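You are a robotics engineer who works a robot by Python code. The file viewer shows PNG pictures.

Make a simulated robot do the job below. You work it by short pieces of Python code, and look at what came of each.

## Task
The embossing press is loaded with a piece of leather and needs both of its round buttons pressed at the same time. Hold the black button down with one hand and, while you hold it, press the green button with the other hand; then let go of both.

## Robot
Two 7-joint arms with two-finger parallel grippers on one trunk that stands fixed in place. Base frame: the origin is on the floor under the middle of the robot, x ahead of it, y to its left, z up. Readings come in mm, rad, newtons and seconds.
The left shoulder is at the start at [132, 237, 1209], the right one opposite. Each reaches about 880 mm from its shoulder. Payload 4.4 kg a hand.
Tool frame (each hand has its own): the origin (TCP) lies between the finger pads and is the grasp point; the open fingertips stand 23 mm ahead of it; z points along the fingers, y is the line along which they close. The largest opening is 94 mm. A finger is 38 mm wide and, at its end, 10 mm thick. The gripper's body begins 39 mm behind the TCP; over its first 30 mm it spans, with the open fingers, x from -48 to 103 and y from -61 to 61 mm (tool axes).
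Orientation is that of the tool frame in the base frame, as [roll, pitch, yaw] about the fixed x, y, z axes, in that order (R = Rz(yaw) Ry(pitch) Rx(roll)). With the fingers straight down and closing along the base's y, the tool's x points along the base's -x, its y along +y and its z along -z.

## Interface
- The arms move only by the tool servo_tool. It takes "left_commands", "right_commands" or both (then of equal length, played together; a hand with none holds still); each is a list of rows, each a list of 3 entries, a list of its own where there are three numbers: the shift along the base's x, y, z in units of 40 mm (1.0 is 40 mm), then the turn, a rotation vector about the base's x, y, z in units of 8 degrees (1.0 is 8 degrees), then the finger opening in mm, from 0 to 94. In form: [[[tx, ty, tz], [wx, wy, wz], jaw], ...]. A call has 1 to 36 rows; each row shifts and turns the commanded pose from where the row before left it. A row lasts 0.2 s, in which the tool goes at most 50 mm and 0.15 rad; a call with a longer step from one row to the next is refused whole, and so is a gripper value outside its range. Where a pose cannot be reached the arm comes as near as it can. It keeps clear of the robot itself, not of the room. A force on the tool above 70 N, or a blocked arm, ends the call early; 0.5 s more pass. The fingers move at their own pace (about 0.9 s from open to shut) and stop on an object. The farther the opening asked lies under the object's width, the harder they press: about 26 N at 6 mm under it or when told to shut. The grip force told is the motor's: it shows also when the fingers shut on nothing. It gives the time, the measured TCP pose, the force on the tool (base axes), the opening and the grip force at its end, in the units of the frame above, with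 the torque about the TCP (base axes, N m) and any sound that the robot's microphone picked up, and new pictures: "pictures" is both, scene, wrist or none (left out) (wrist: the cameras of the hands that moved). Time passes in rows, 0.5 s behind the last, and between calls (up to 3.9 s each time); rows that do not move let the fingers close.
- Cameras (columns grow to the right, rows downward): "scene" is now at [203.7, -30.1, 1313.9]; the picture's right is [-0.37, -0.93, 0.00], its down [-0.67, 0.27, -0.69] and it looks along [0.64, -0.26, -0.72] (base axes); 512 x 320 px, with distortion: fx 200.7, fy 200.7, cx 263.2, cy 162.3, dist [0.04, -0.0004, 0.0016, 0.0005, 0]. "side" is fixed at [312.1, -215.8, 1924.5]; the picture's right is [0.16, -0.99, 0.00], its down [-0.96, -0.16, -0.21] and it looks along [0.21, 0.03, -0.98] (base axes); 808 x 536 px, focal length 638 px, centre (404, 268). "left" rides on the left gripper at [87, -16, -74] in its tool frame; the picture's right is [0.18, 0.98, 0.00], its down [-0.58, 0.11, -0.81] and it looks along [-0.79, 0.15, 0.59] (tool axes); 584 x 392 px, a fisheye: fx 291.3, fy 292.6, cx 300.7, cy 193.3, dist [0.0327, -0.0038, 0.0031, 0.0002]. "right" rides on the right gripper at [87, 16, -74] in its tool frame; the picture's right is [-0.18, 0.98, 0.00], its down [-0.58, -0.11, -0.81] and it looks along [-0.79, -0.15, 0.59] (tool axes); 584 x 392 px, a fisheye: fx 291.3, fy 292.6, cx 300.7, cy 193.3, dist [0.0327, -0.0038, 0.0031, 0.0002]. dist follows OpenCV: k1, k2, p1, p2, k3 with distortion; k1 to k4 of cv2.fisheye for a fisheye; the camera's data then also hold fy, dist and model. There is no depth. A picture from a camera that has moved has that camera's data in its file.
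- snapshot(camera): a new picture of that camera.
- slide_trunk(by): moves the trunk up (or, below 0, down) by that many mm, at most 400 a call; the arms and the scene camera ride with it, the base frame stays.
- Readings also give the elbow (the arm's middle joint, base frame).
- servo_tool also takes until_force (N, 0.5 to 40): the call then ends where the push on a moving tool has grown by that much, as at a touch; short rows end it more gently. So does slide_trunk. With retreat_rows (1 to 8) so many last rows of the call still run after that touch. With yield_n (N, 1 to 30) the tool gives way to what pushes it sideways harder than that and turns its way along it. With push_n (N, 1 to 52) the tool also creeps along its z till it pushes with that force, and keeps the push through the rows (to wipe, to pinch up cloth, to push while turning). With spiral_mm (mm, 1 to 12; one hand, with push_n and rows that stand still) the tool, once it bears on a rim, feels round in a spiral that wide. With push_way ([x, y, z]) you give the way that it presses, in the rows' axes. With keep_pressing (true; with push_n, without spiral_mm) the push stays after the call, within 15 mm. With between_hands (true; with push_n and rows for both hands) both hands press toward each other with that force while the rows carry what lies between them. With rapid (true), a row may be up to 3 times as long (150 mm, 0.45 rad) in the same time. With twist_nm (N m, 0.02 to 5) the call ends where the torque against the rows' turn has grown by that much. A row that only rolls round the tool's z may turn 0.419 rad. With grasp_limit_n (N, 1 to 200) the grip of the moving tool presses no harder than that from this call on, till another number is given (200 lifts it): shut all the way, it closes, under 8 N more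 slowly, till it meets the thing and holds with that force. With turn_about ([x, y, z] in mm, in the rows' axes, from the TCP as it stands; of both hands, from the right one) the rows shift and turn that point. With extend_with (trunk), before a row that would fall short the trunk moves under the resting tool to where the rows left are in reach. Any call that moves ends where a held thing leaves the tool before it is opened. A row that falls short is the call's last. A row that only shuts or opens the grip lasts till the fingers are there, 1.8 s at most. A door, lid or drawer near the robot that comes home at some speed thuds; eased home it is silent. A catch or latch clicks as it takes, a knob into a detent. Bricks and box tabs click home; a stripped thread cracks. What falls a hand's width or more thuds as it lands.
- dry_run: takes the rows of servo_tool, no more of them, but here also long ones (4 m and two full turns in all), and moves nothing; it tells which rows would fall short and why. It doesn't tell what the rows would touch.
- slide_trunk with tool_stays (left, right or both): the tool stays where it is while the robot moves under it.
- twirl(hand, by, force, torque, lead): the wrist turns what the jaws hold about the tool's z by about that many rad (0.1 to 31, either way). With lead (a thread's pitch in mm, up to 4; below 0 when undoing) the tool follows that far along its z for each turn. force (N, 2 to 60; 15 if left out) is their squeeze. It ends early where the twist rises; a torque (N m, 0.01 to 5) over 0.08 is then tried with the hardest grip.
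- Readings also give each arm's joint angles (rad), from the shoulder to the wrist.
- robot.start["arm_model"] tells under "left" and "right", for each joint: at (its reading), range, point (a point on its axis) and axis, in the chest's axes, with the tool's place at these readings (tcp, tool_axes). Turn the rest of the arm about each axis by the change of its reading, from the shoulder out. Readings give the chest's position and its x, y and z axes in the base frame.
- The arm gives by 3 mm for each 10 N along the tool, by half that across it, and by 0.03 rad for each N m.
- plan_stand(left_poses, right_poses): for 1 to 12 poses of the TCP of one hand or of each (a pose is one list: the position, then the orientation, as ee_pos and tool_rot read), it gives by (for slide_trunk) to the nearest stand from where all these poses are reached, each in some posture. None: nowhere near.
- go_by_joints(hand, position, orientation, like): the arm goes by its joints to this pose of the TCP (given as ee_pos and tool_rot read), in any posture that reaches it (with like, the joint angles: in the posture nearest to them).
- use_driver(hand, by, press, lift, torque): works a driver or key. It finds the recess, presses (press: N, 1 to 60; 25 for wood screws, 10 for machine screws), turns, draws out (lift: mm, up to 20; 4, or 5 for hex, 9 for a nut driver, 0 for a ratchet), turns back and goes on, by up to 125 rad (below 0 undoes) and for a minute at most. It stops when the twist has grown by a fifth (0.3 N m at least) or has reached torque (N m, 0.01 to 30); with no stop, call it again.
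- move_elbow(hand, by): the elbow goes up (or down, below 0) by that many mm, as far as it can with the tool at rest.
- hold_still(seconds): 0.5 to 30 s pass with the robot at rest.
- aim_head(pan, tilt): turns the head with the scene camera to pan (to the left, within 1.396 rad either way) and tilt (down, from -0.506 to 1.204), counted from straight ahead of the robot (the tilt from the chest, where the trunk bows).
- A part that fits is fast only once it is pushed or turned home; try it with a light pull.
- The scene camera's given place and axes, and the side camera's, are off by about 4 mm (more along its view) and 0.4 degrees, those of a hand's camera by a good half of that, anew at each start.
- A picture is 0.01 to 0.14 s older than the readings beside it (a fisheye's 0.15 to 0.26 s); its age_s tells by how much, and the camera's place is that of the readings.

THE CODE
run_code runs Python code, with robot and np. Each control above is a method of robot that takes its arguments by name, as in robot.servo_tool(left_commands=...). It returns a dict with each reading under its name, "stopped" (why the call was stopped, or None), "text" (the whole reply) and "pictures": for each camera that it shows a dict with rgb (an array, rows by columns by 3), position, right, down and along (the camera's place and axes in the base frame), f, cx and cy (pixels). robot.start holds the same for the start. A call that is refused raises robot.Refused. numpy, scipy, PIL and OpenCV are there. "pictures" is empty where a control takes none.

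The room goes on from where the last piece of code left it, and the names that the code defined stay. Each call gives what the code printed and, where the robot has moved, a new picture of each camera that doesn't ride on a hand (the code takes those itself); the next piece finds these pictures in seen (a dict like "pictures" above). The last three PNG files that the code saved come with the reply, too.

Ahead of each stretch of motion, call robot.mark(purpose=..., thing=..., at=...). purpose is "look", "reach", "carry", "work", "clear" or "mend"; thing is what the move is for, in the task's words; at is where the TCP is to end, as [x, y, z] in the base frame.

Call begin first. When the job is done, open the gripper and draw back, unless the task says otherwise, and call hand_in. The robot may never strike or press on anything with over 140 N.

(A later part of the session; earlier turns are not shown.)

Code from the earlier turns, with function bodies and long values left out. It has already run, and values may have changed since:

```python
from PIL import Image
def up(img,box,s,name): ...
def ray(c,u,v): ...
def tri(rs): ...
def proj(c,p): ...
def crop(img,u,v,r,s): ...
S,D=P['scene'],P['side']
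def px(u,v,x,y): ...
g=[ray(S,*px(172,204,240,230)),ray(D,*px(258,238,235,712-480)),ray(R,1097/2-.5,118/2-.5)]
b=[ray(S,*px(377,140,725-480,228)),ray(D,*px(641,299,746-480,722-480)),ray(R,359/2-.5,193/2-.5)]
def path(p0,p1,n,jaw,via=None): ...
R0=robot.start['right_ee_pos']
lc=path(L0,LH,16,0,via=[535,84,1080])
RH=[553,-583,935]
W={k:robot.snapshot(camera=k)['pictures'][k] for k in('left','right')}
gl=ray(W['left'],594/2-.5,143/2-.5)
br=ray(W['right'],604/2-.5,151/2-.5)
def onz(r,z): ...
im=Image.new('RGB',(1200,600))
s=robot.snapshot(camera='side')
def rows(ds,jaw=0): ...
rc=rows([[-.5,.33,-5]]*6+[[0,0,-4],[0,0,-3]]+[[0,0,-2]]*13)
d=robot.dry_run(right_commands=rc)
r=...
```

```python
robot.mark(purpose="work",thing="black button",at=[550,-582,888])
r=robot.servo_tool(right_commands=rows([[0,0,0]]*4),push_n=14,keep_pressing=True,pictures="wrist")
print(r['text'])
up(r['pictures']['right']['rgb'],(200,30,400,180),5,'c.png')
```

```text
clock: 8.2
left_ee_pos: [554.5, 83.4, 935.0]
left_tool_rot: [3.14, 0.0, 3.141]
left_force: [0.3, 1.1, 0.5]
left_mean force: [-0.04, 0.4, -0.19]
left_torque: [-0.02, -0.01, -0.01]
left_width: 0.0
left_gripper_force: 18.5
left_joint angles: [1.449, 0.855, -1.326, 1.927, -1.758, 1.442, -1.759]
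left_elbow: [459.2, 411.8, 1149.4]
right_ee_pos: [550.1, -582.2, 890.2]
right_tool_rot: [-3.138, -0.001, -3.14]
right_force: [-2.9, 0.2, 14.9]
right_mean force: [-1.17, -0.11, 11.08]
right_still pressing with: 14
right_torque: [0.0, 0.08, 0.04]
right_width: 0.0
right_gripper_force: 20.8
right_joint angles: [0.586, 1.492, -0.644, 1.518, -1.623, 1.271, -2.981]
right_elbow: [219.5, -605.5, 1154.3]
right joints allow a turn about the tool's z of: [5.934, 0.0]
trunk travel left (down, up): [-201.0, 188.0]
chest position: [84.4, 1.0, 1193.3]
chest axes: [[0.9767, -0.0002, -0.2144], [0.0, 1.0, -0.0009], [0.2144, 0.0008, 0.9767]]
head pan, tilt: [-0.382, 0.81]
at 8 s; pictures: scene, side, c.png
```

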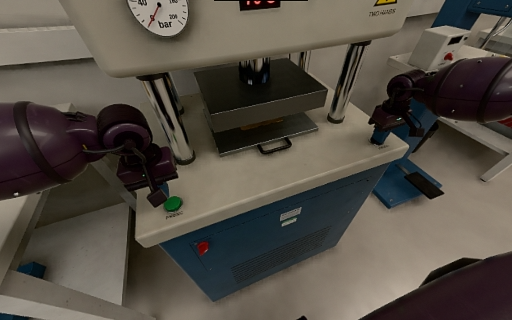

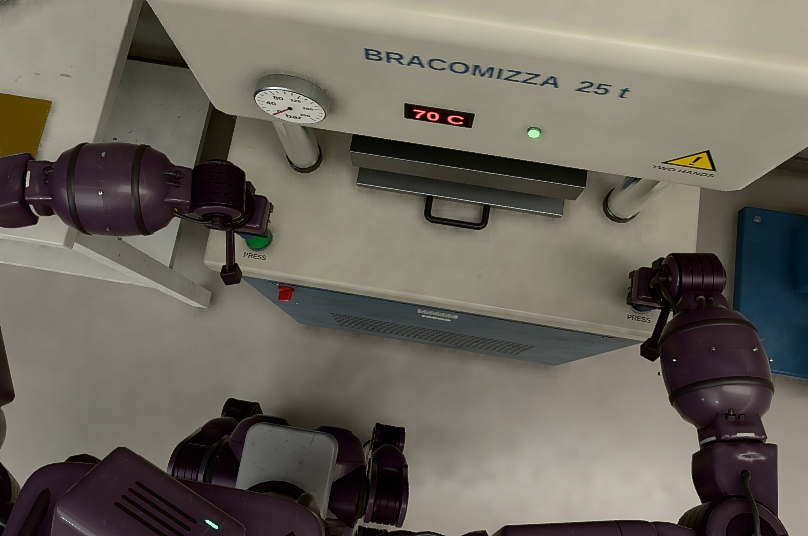

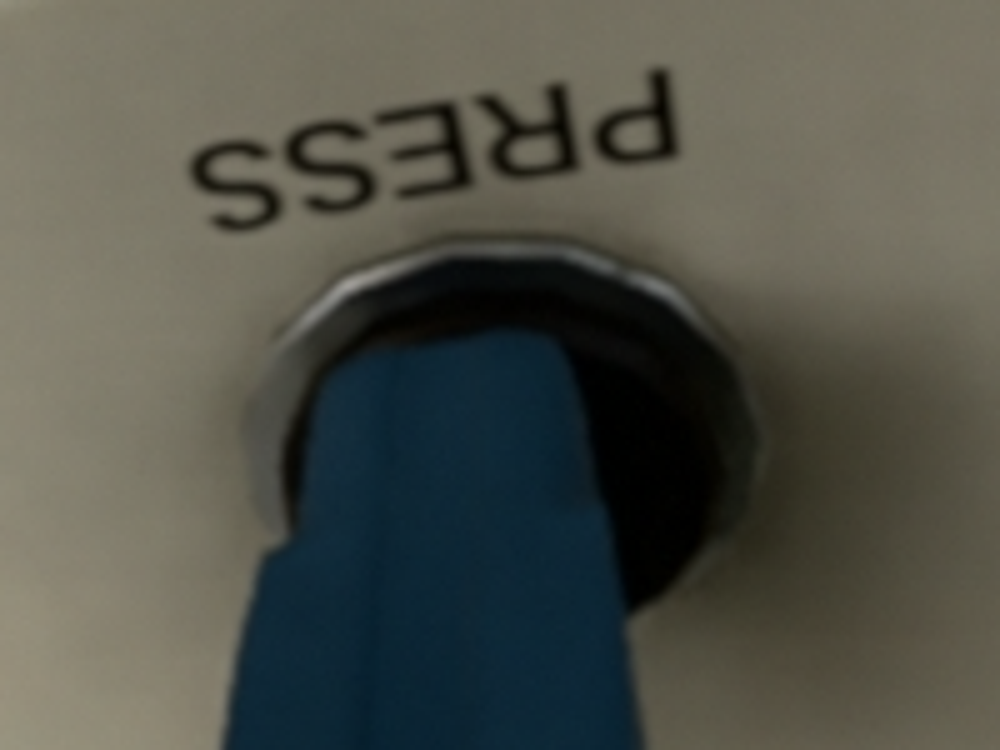

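```python
lc=rows([[-.8,-.55,-5]]*6+[[0,0,-4],[0,0,-3]]+[[0,0,-2]]*11)
robot.mark(purpose="work",thing="green button",at=[549.5,80,890])
r=robot.servo_tool(left_commands=lc,until_force=10,pictures="wrist")
print(r['text'])
up(r['pictures']['left']['rgb'],(0,0,584,392),2,'c.png')
```

```text
clock: 11.8
left_ee_pos: [549.0, 79.2, 891.9]
left_tool_rot: [3.14, 0.0, 3.141]
left_force: [-0.8, 0.6, 2.5]
left_torque: [0.0, 0.03, -0.01]
left_width: 0.0
left_gripper_force: 18.5
left_joint angles: [1.393, 0.817, -1.368, 1.895, -1.834, 1.393, -1.752]
left_elbow: [458.7, 405.4, 1122.1]
right_ee_pos: [550.1, -582.2, 890.2]
right_tool_rot: [-3.138, 0.001, -3.14]
right_force: [-1.8, 0.1, 13.2]
right_still pressing with: 14
right_torque: [0.02, 0.06, 0.01]
right_width: 0.0
right_gripper_force: 20.4
right_joint angles: [0.585, 1.494, -0.642, 1.52, -1.623, 1.269, -2.981]
right_elbow: [219.5, -605.5, 1154.3]
left joints allow a turn about the tool's z of: [1.222, -5.061]
trunk travel left (down, up): [-201.0, 188.0]
chest position: [84.5, 0.9, 1193.0]
chest axes: [[0.9766, -0.0002, -0.2151], [0.0, 1.0, -0.0008], [0.2151, 0.0007, 0.9766]]
head pan, tilt: [-0.382, 0.81]
heard: click
stopped in row 16 (left hand): the force on the tool changed by as much as was asked; the commanded pose now lies on the row's line, as far along as the tool got
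at 12 s; pictures: scene, side, c.png
```

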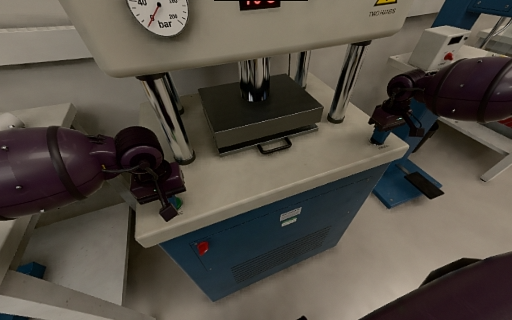

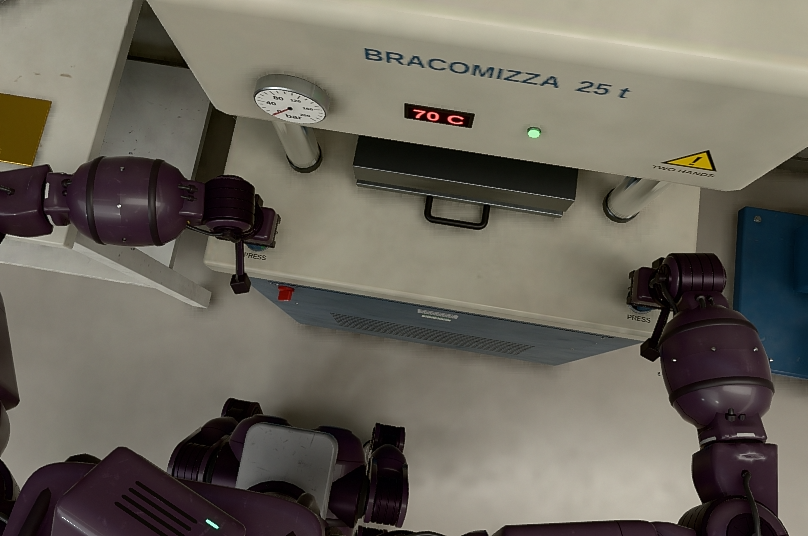

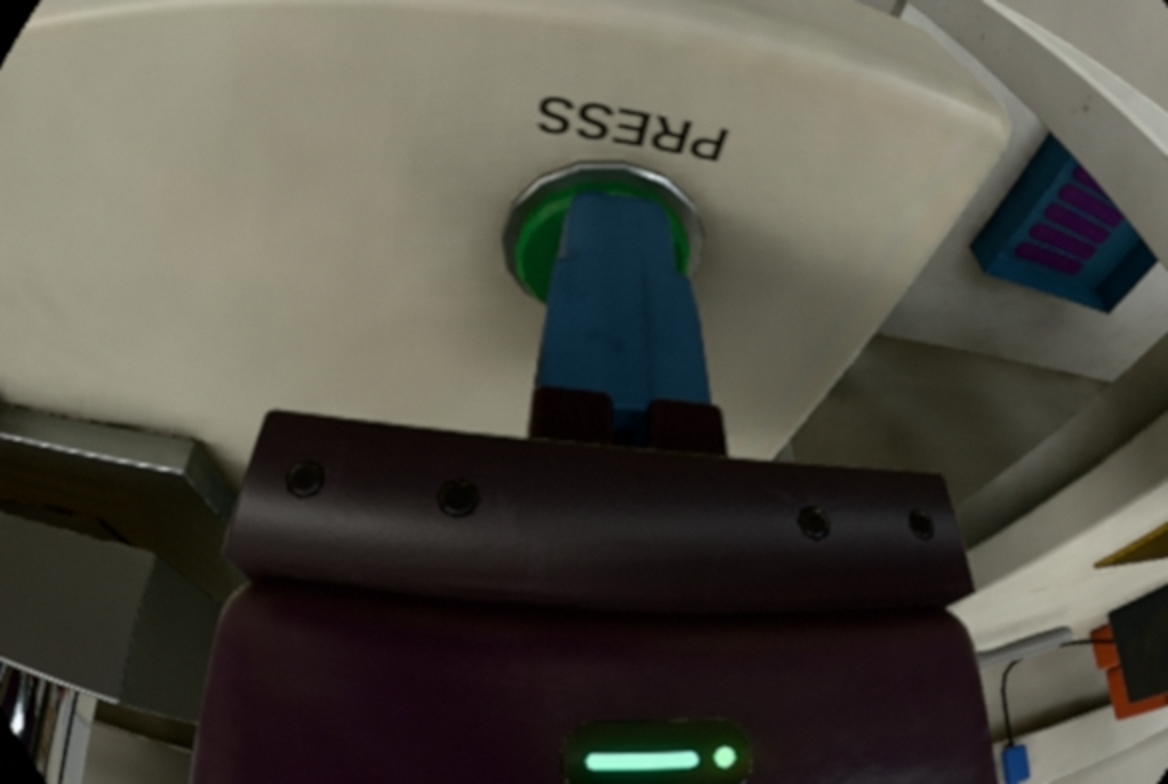

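```python
r=robot.hold_still(seconds=1.0);print(r['text'])
l=robot.snapshot(camera='left')['pictures']['left'];up(l['rgb'],(0,0,584,392),2,'c.png')
```

```text
clock: 13.2
left_ee_pos: [549.0, 79.2, 892.1]
left_tool_rot: [3.14, 0.0, 3.141]
left_force: [-1.2, -0.4, 3.3]
left_mean force: [-1.13, -0.64, 2.56]
left_torque: [-0.01, 0.07, -0.01]
left_width: 0.0
left_gripper_force: 18.7
left_joint angles: [1.393, 0.817, -1.368, 1.895, -1.834, 1.393, -1.752]
left_elbow: [460.9, 406.4, 1122.2]
right_ee_pos: [550.1, -582.2, 890.2]
right_tool_rot: [-3.138, 0.001, -3.14]
right_force: [-1.8, -0.1, 13.7]
right_mean force: [-1.44, 0.31, 13.56]
right_still pressing with: 14
right_torque: [0.01, 0.08, -0.03]
right_width: 0.0
right_gripper_force: 20.5
right_joint angles: [0.585, 1.494, -0.642, 1.518, -1.623, 1.269, -2.981]
right_elbow: [219.5, -605.5, 1154.3]
trunk travel left (down, up): [-201.0, 188.0]
chest position: [84.5, 0.9, 1193.2]
chest axes: [[0.9767, -0.0002, -0.2147], [0.0, 1.0, -0.0007], [0.2147, 0.0007, 0.9767]]
head pan, tilt: [-0.382, 0.81]
at 13 s; pictures: scene, side, c.png
```

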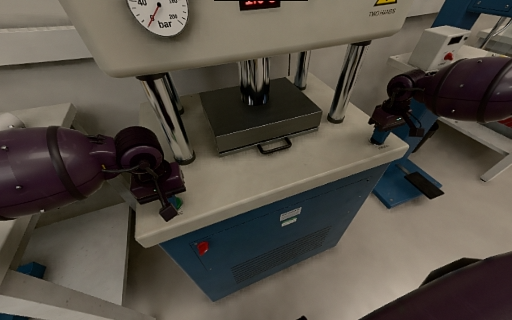

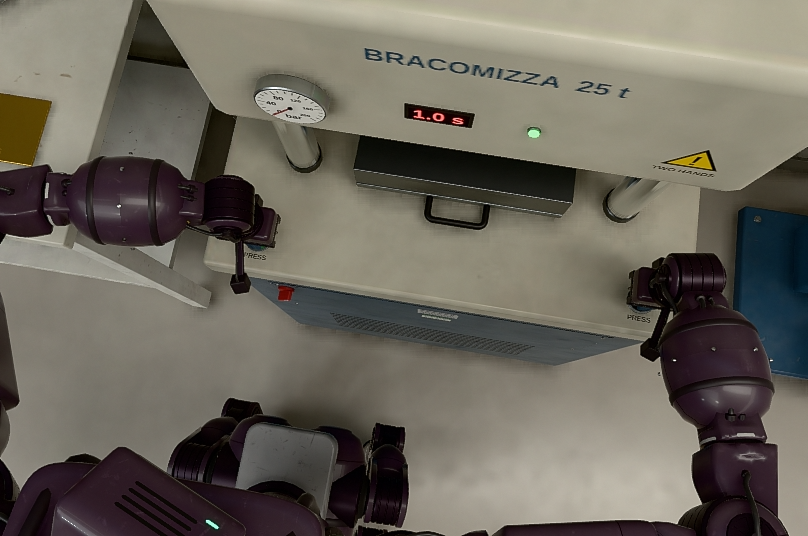

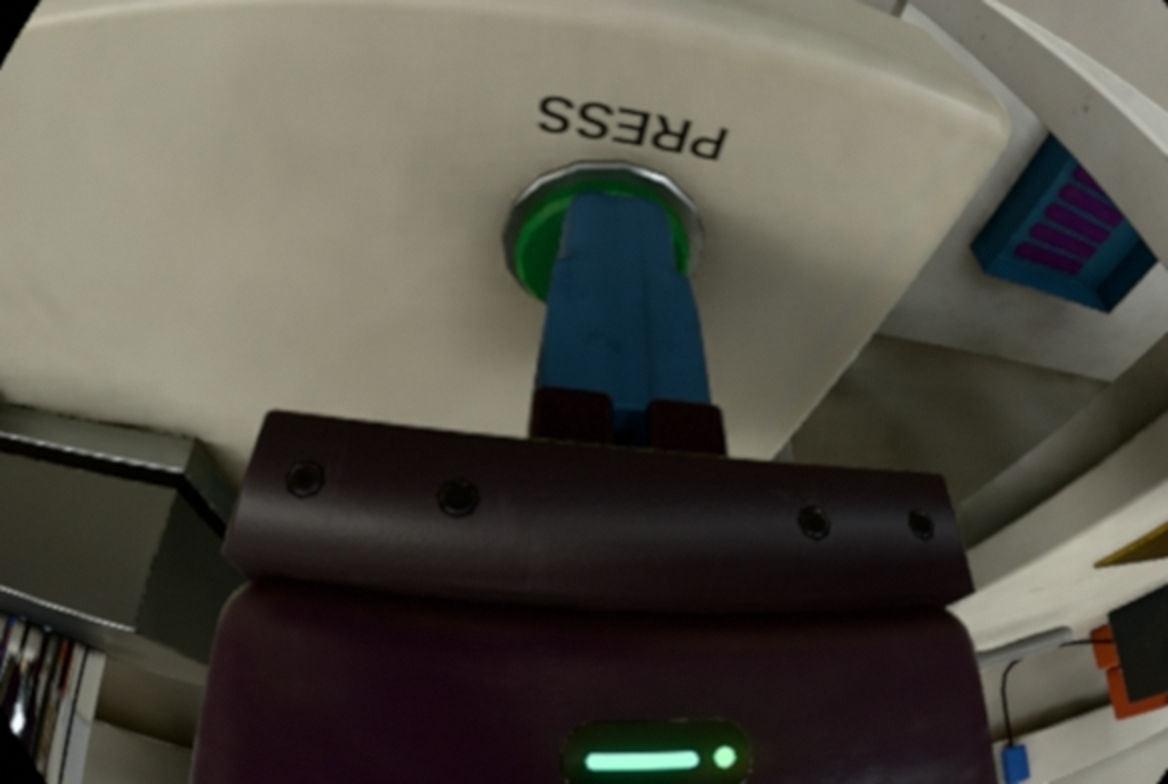

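```python
im=Image.new('RGB',(1200,800))
for i in range(2):
    s=robot.snapshot(camera='side');print(s.get('clock'))
    im.paste(Image.fromarray(s['pictures']['side']['rgb'][60:193,230:630]).resize((1200,399),Image.BICUBIC),(0,400*i))
im.save('a.png')
```

```text
None
None
at 13 s; pictures: a.png
```

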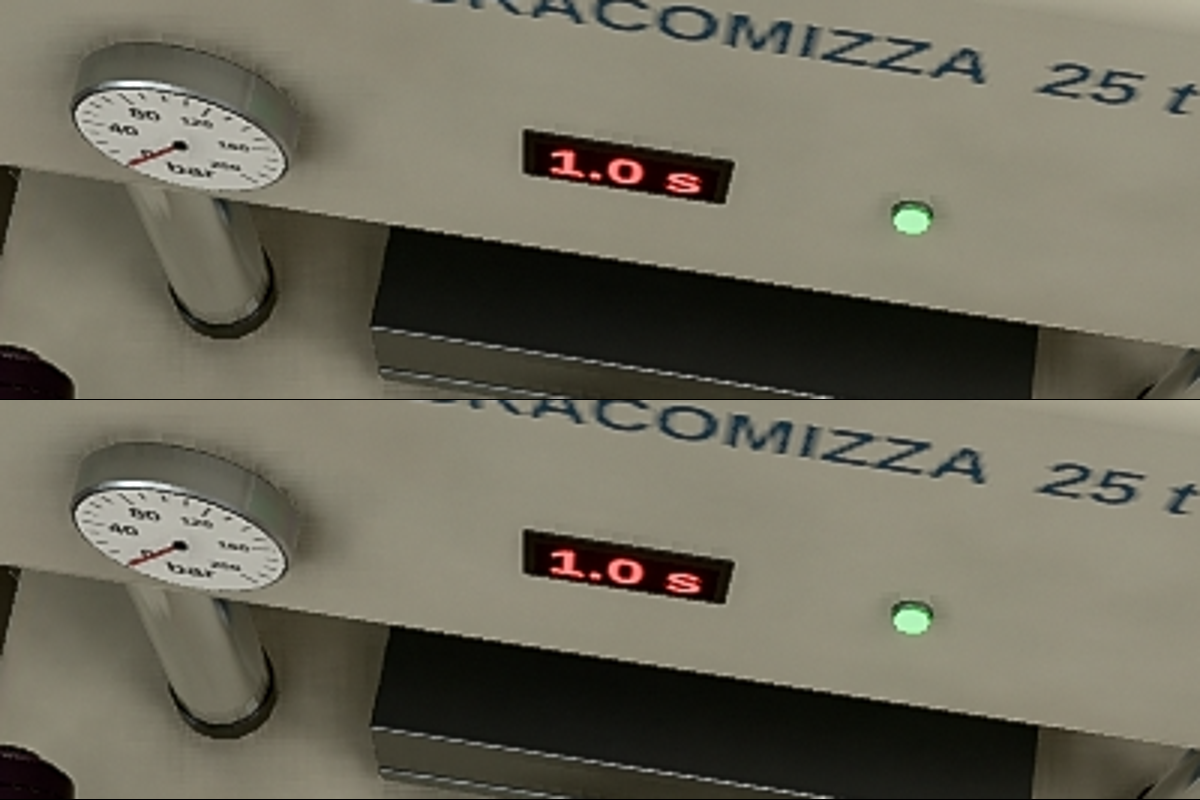

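```python
r=robot.hold_still(seconds=1.1);print(r['text'])
```

```text
clock: 14.3
left_ee_pos: [549.0, 79.2, 892.1]
left_tool_rot: [3.14, 0.0, 3.141]
left_force: [0.0, -1.0, 2.6]
left_mean force: [-0.98, -0.56, 2.62]
left_torque: [0.0, 0.04, 0.04]
left_width: 0.0
left_gripper_force: 18.1
left_joint angles: [1.393, 0.817, -1.368, 1.895, -1.834, 1.393, -1.752]
left_elbow: [460.9, 406.4, 1122.2]
right_ee_pos: [550.1, -582.2, 890.2]
right_tool_rot: [-3.138, 0.001, -3.14]
right_force: [-0.8, -0.2, 14.1]
right_mean force: [-1.73, 0.02, 13.67]
right_still pressing with: 14
right_torque: [0.02, 0.05, 0.02]
right_width: 0.0
right_gripper_force: 20.5
right_joint angles: [0.585, 1.494, -0.642, 1.518, -1.623, 1.269, -2.981]
right_elbow: [219.5, -605.5, 1154.3]
trunk travel left (down, up): [-201.0, 188.0]
chest position: [84.5, 0.9, 1193.2]
chest axes: [[0.9767, -0.0002, -0.2147], [0.0, 1.0, -0.0007], [0.2147, 0.0007, 0.9767]]
head pan, tilt: [-0.382, 0.81]
at 14 s; pictures: scene, side
```

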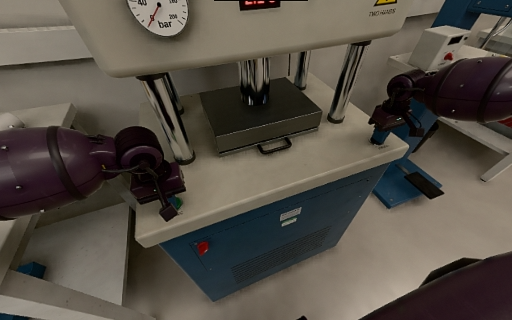

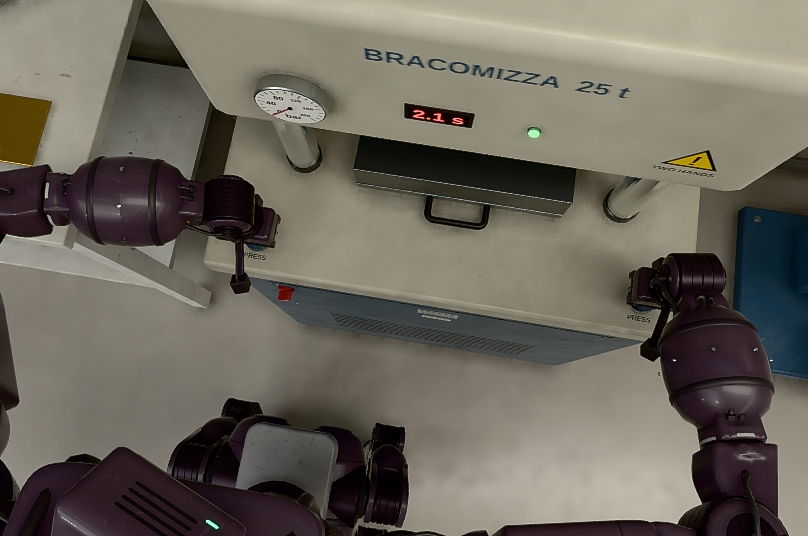

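```python
lc=path([549,79,892],[490,85,1020],9,94,via=[549,79,970])
rc=path([550,-582,890],[490,-550,1020],9,94,via=[550,-582,970])
for c in(lc,rc):
    for i in range(3): c[i][2]=0
d=robot.dry_run(left_commands=lc,right_commands=rc);print(d['text'])
if 'every row' in d['text']:
    robot.mark(purpose="clear",thing="black button and green button",at=[490,-550,1020])
    r=robot.servo_tool(left_commands=lc,right_commands=rc,pictures="wrist");print(r['text'])
    up(r['pictures']['left']['rgb'],(0,0,584,392),2,'b.png');up(r['pictures']['right']['rgb'],(0,0,584,392),2,'c.png')
```

```text
every row is in reach
clock: 16.6
left_ee_pos: [490.2, 85.5, 1018.8]
left_tool_rot: [3.141, 0.003, 3.138]
left_force: [0.3, 0.1, -0.5]
left_torque: [-0.03, 0.01, -0.01]
left_width: 93.5
left_gripper_force: 0.2
left_joint angles: [1.534, 0.942, -1.229, 2.182, -1.627, 1.548, -1.58]
left_elbow: [453.9, 432.6, 1190.7]
right_ee_pos: [487.9, -551.5, 1014.3]
right_tool_rot: [-3.14, -0.001, -3.14]
right_force: [0.0, 0.1, 1.0]
right_torque: [0.0, 0.01, -0.01]
right_width: 93.7
right_gripper_force: 0.1
right_joint angles: [0.457, 1.897, -0.541, 1.855, -1.335, 1.197, -2.894]
right_elbow: [166.7, -599.1, 1293.9]
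left joints allow a turn about the tool's z of: [1.396, -4.538]
right joints allow a turn about the tool's z of: [5.76, 0.0]
trunk travel left (down, up): [-201.0, 188.0]
chest position: [86.0, -0.6, 1192.1]
chest axes: [[0.9764, 0.0, -0.2162], [0.0, 1.0, 0.0001], [0.2162, -0.0001, 0.9764]]
head pan, tilt: [-0.382, 0.81]
at 17 s; pictures: scene, side, b.png, c.png
```

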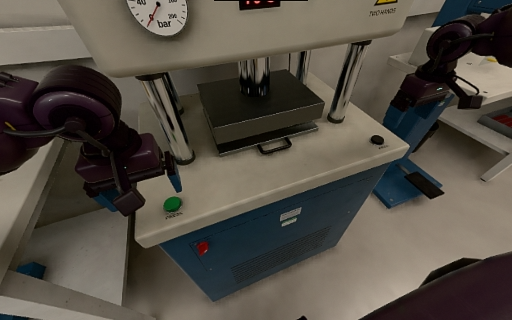

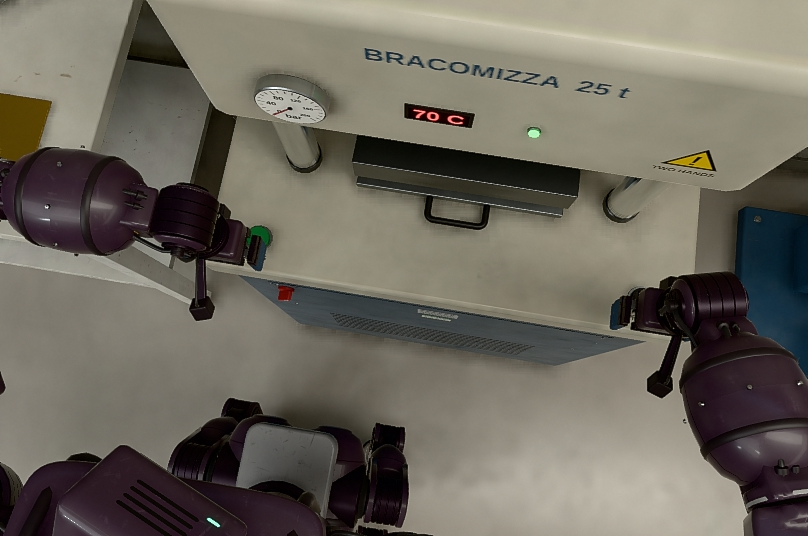

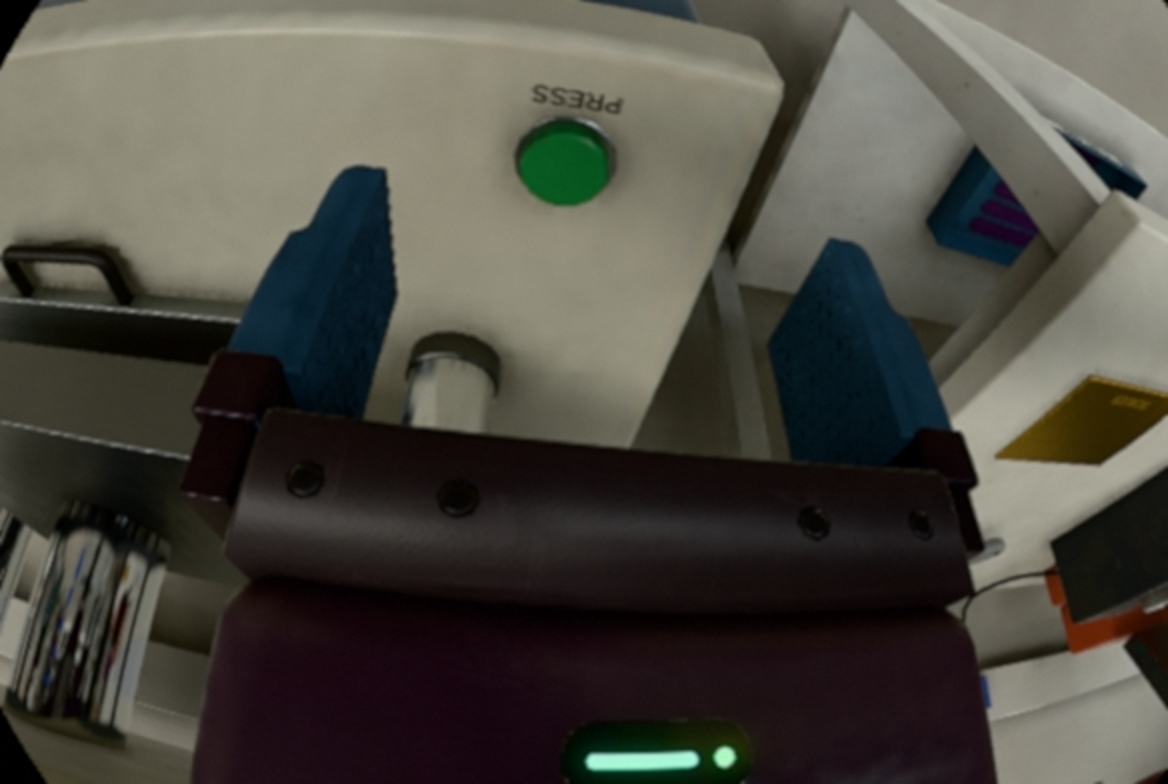

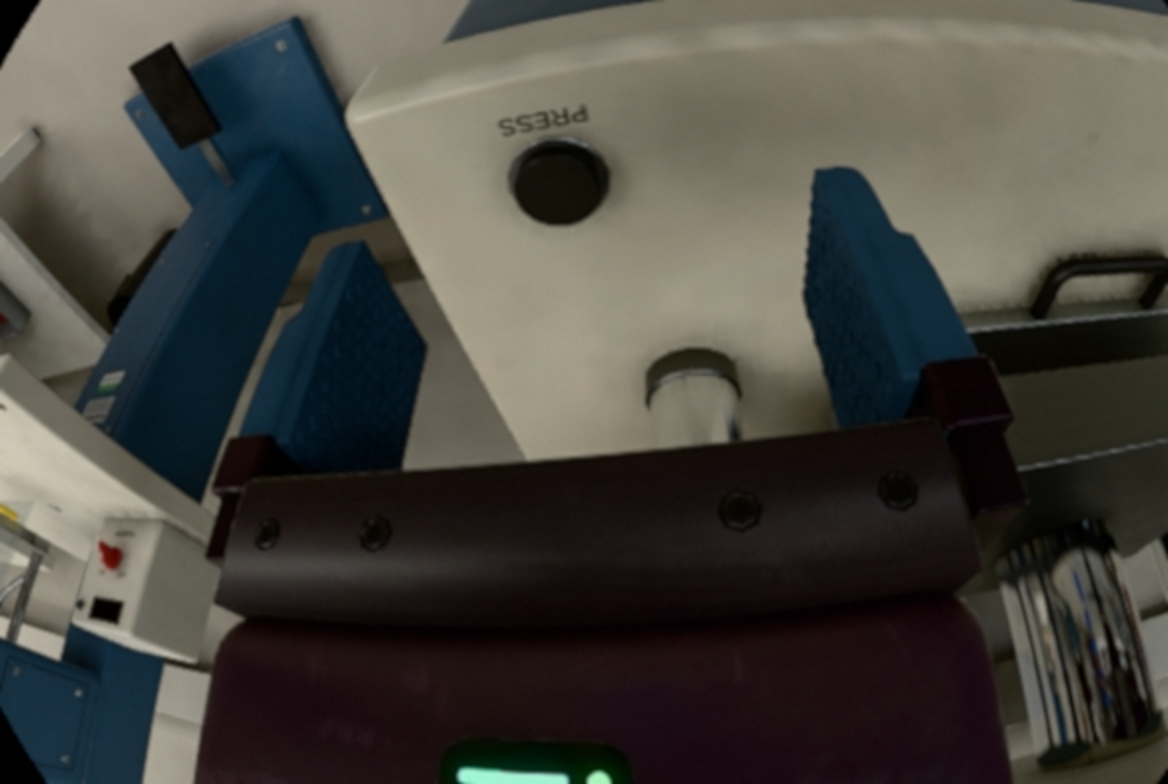

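```python
r=robot.hold_still(seconds=1.5);print(r['stopped'],r.get('heard'))
up(robot.snapshot(camera='scene')['pictures']['scene']['rgb'],(130,30,420,240),4,'a.png')
```

```text
None None
at 20 s; pictures: scene, side, a.png
```

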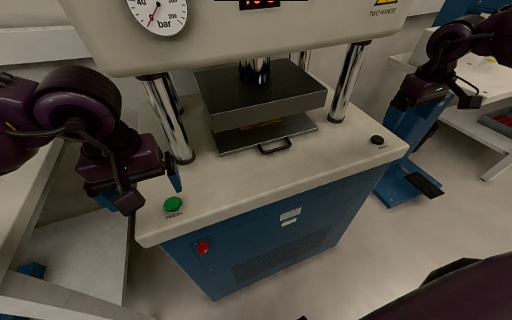

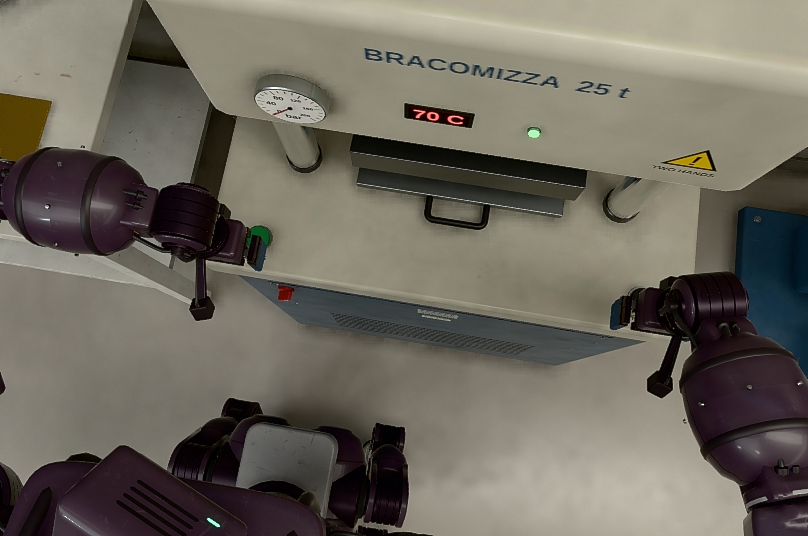

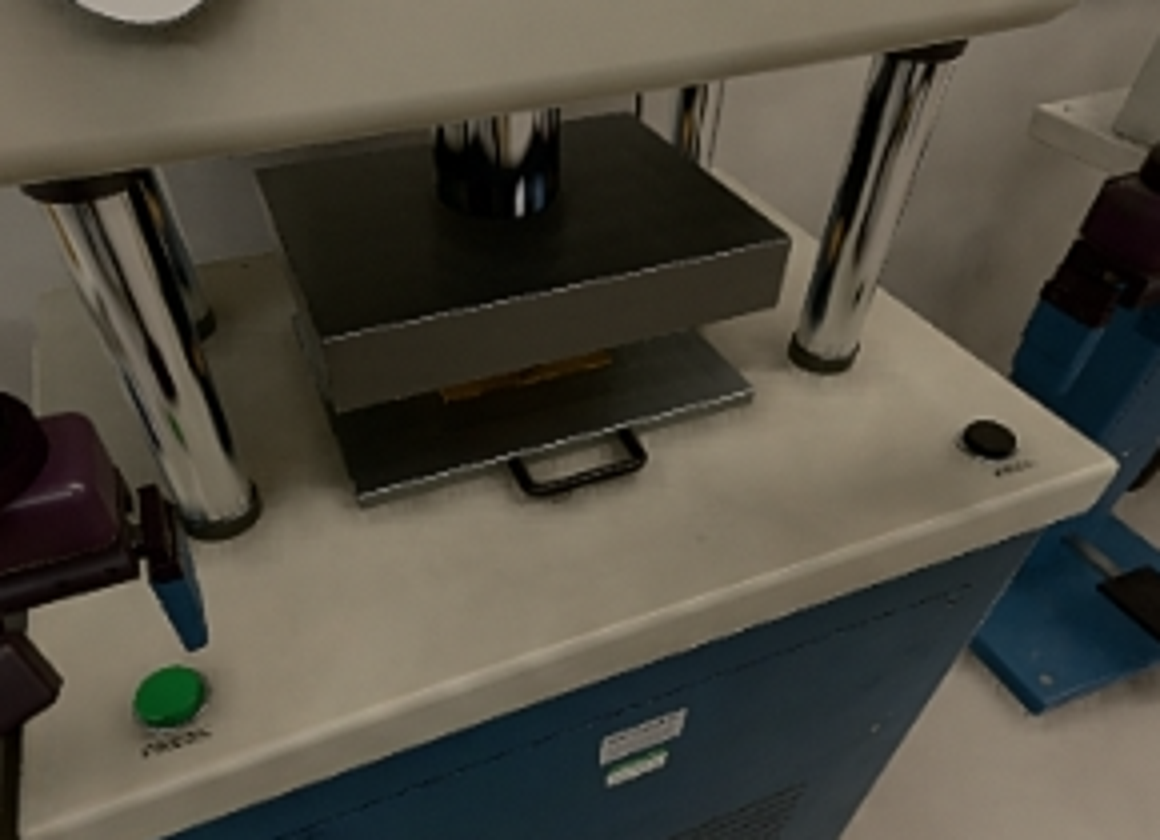

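Request:
hand_in()

```text
Handed in.
```

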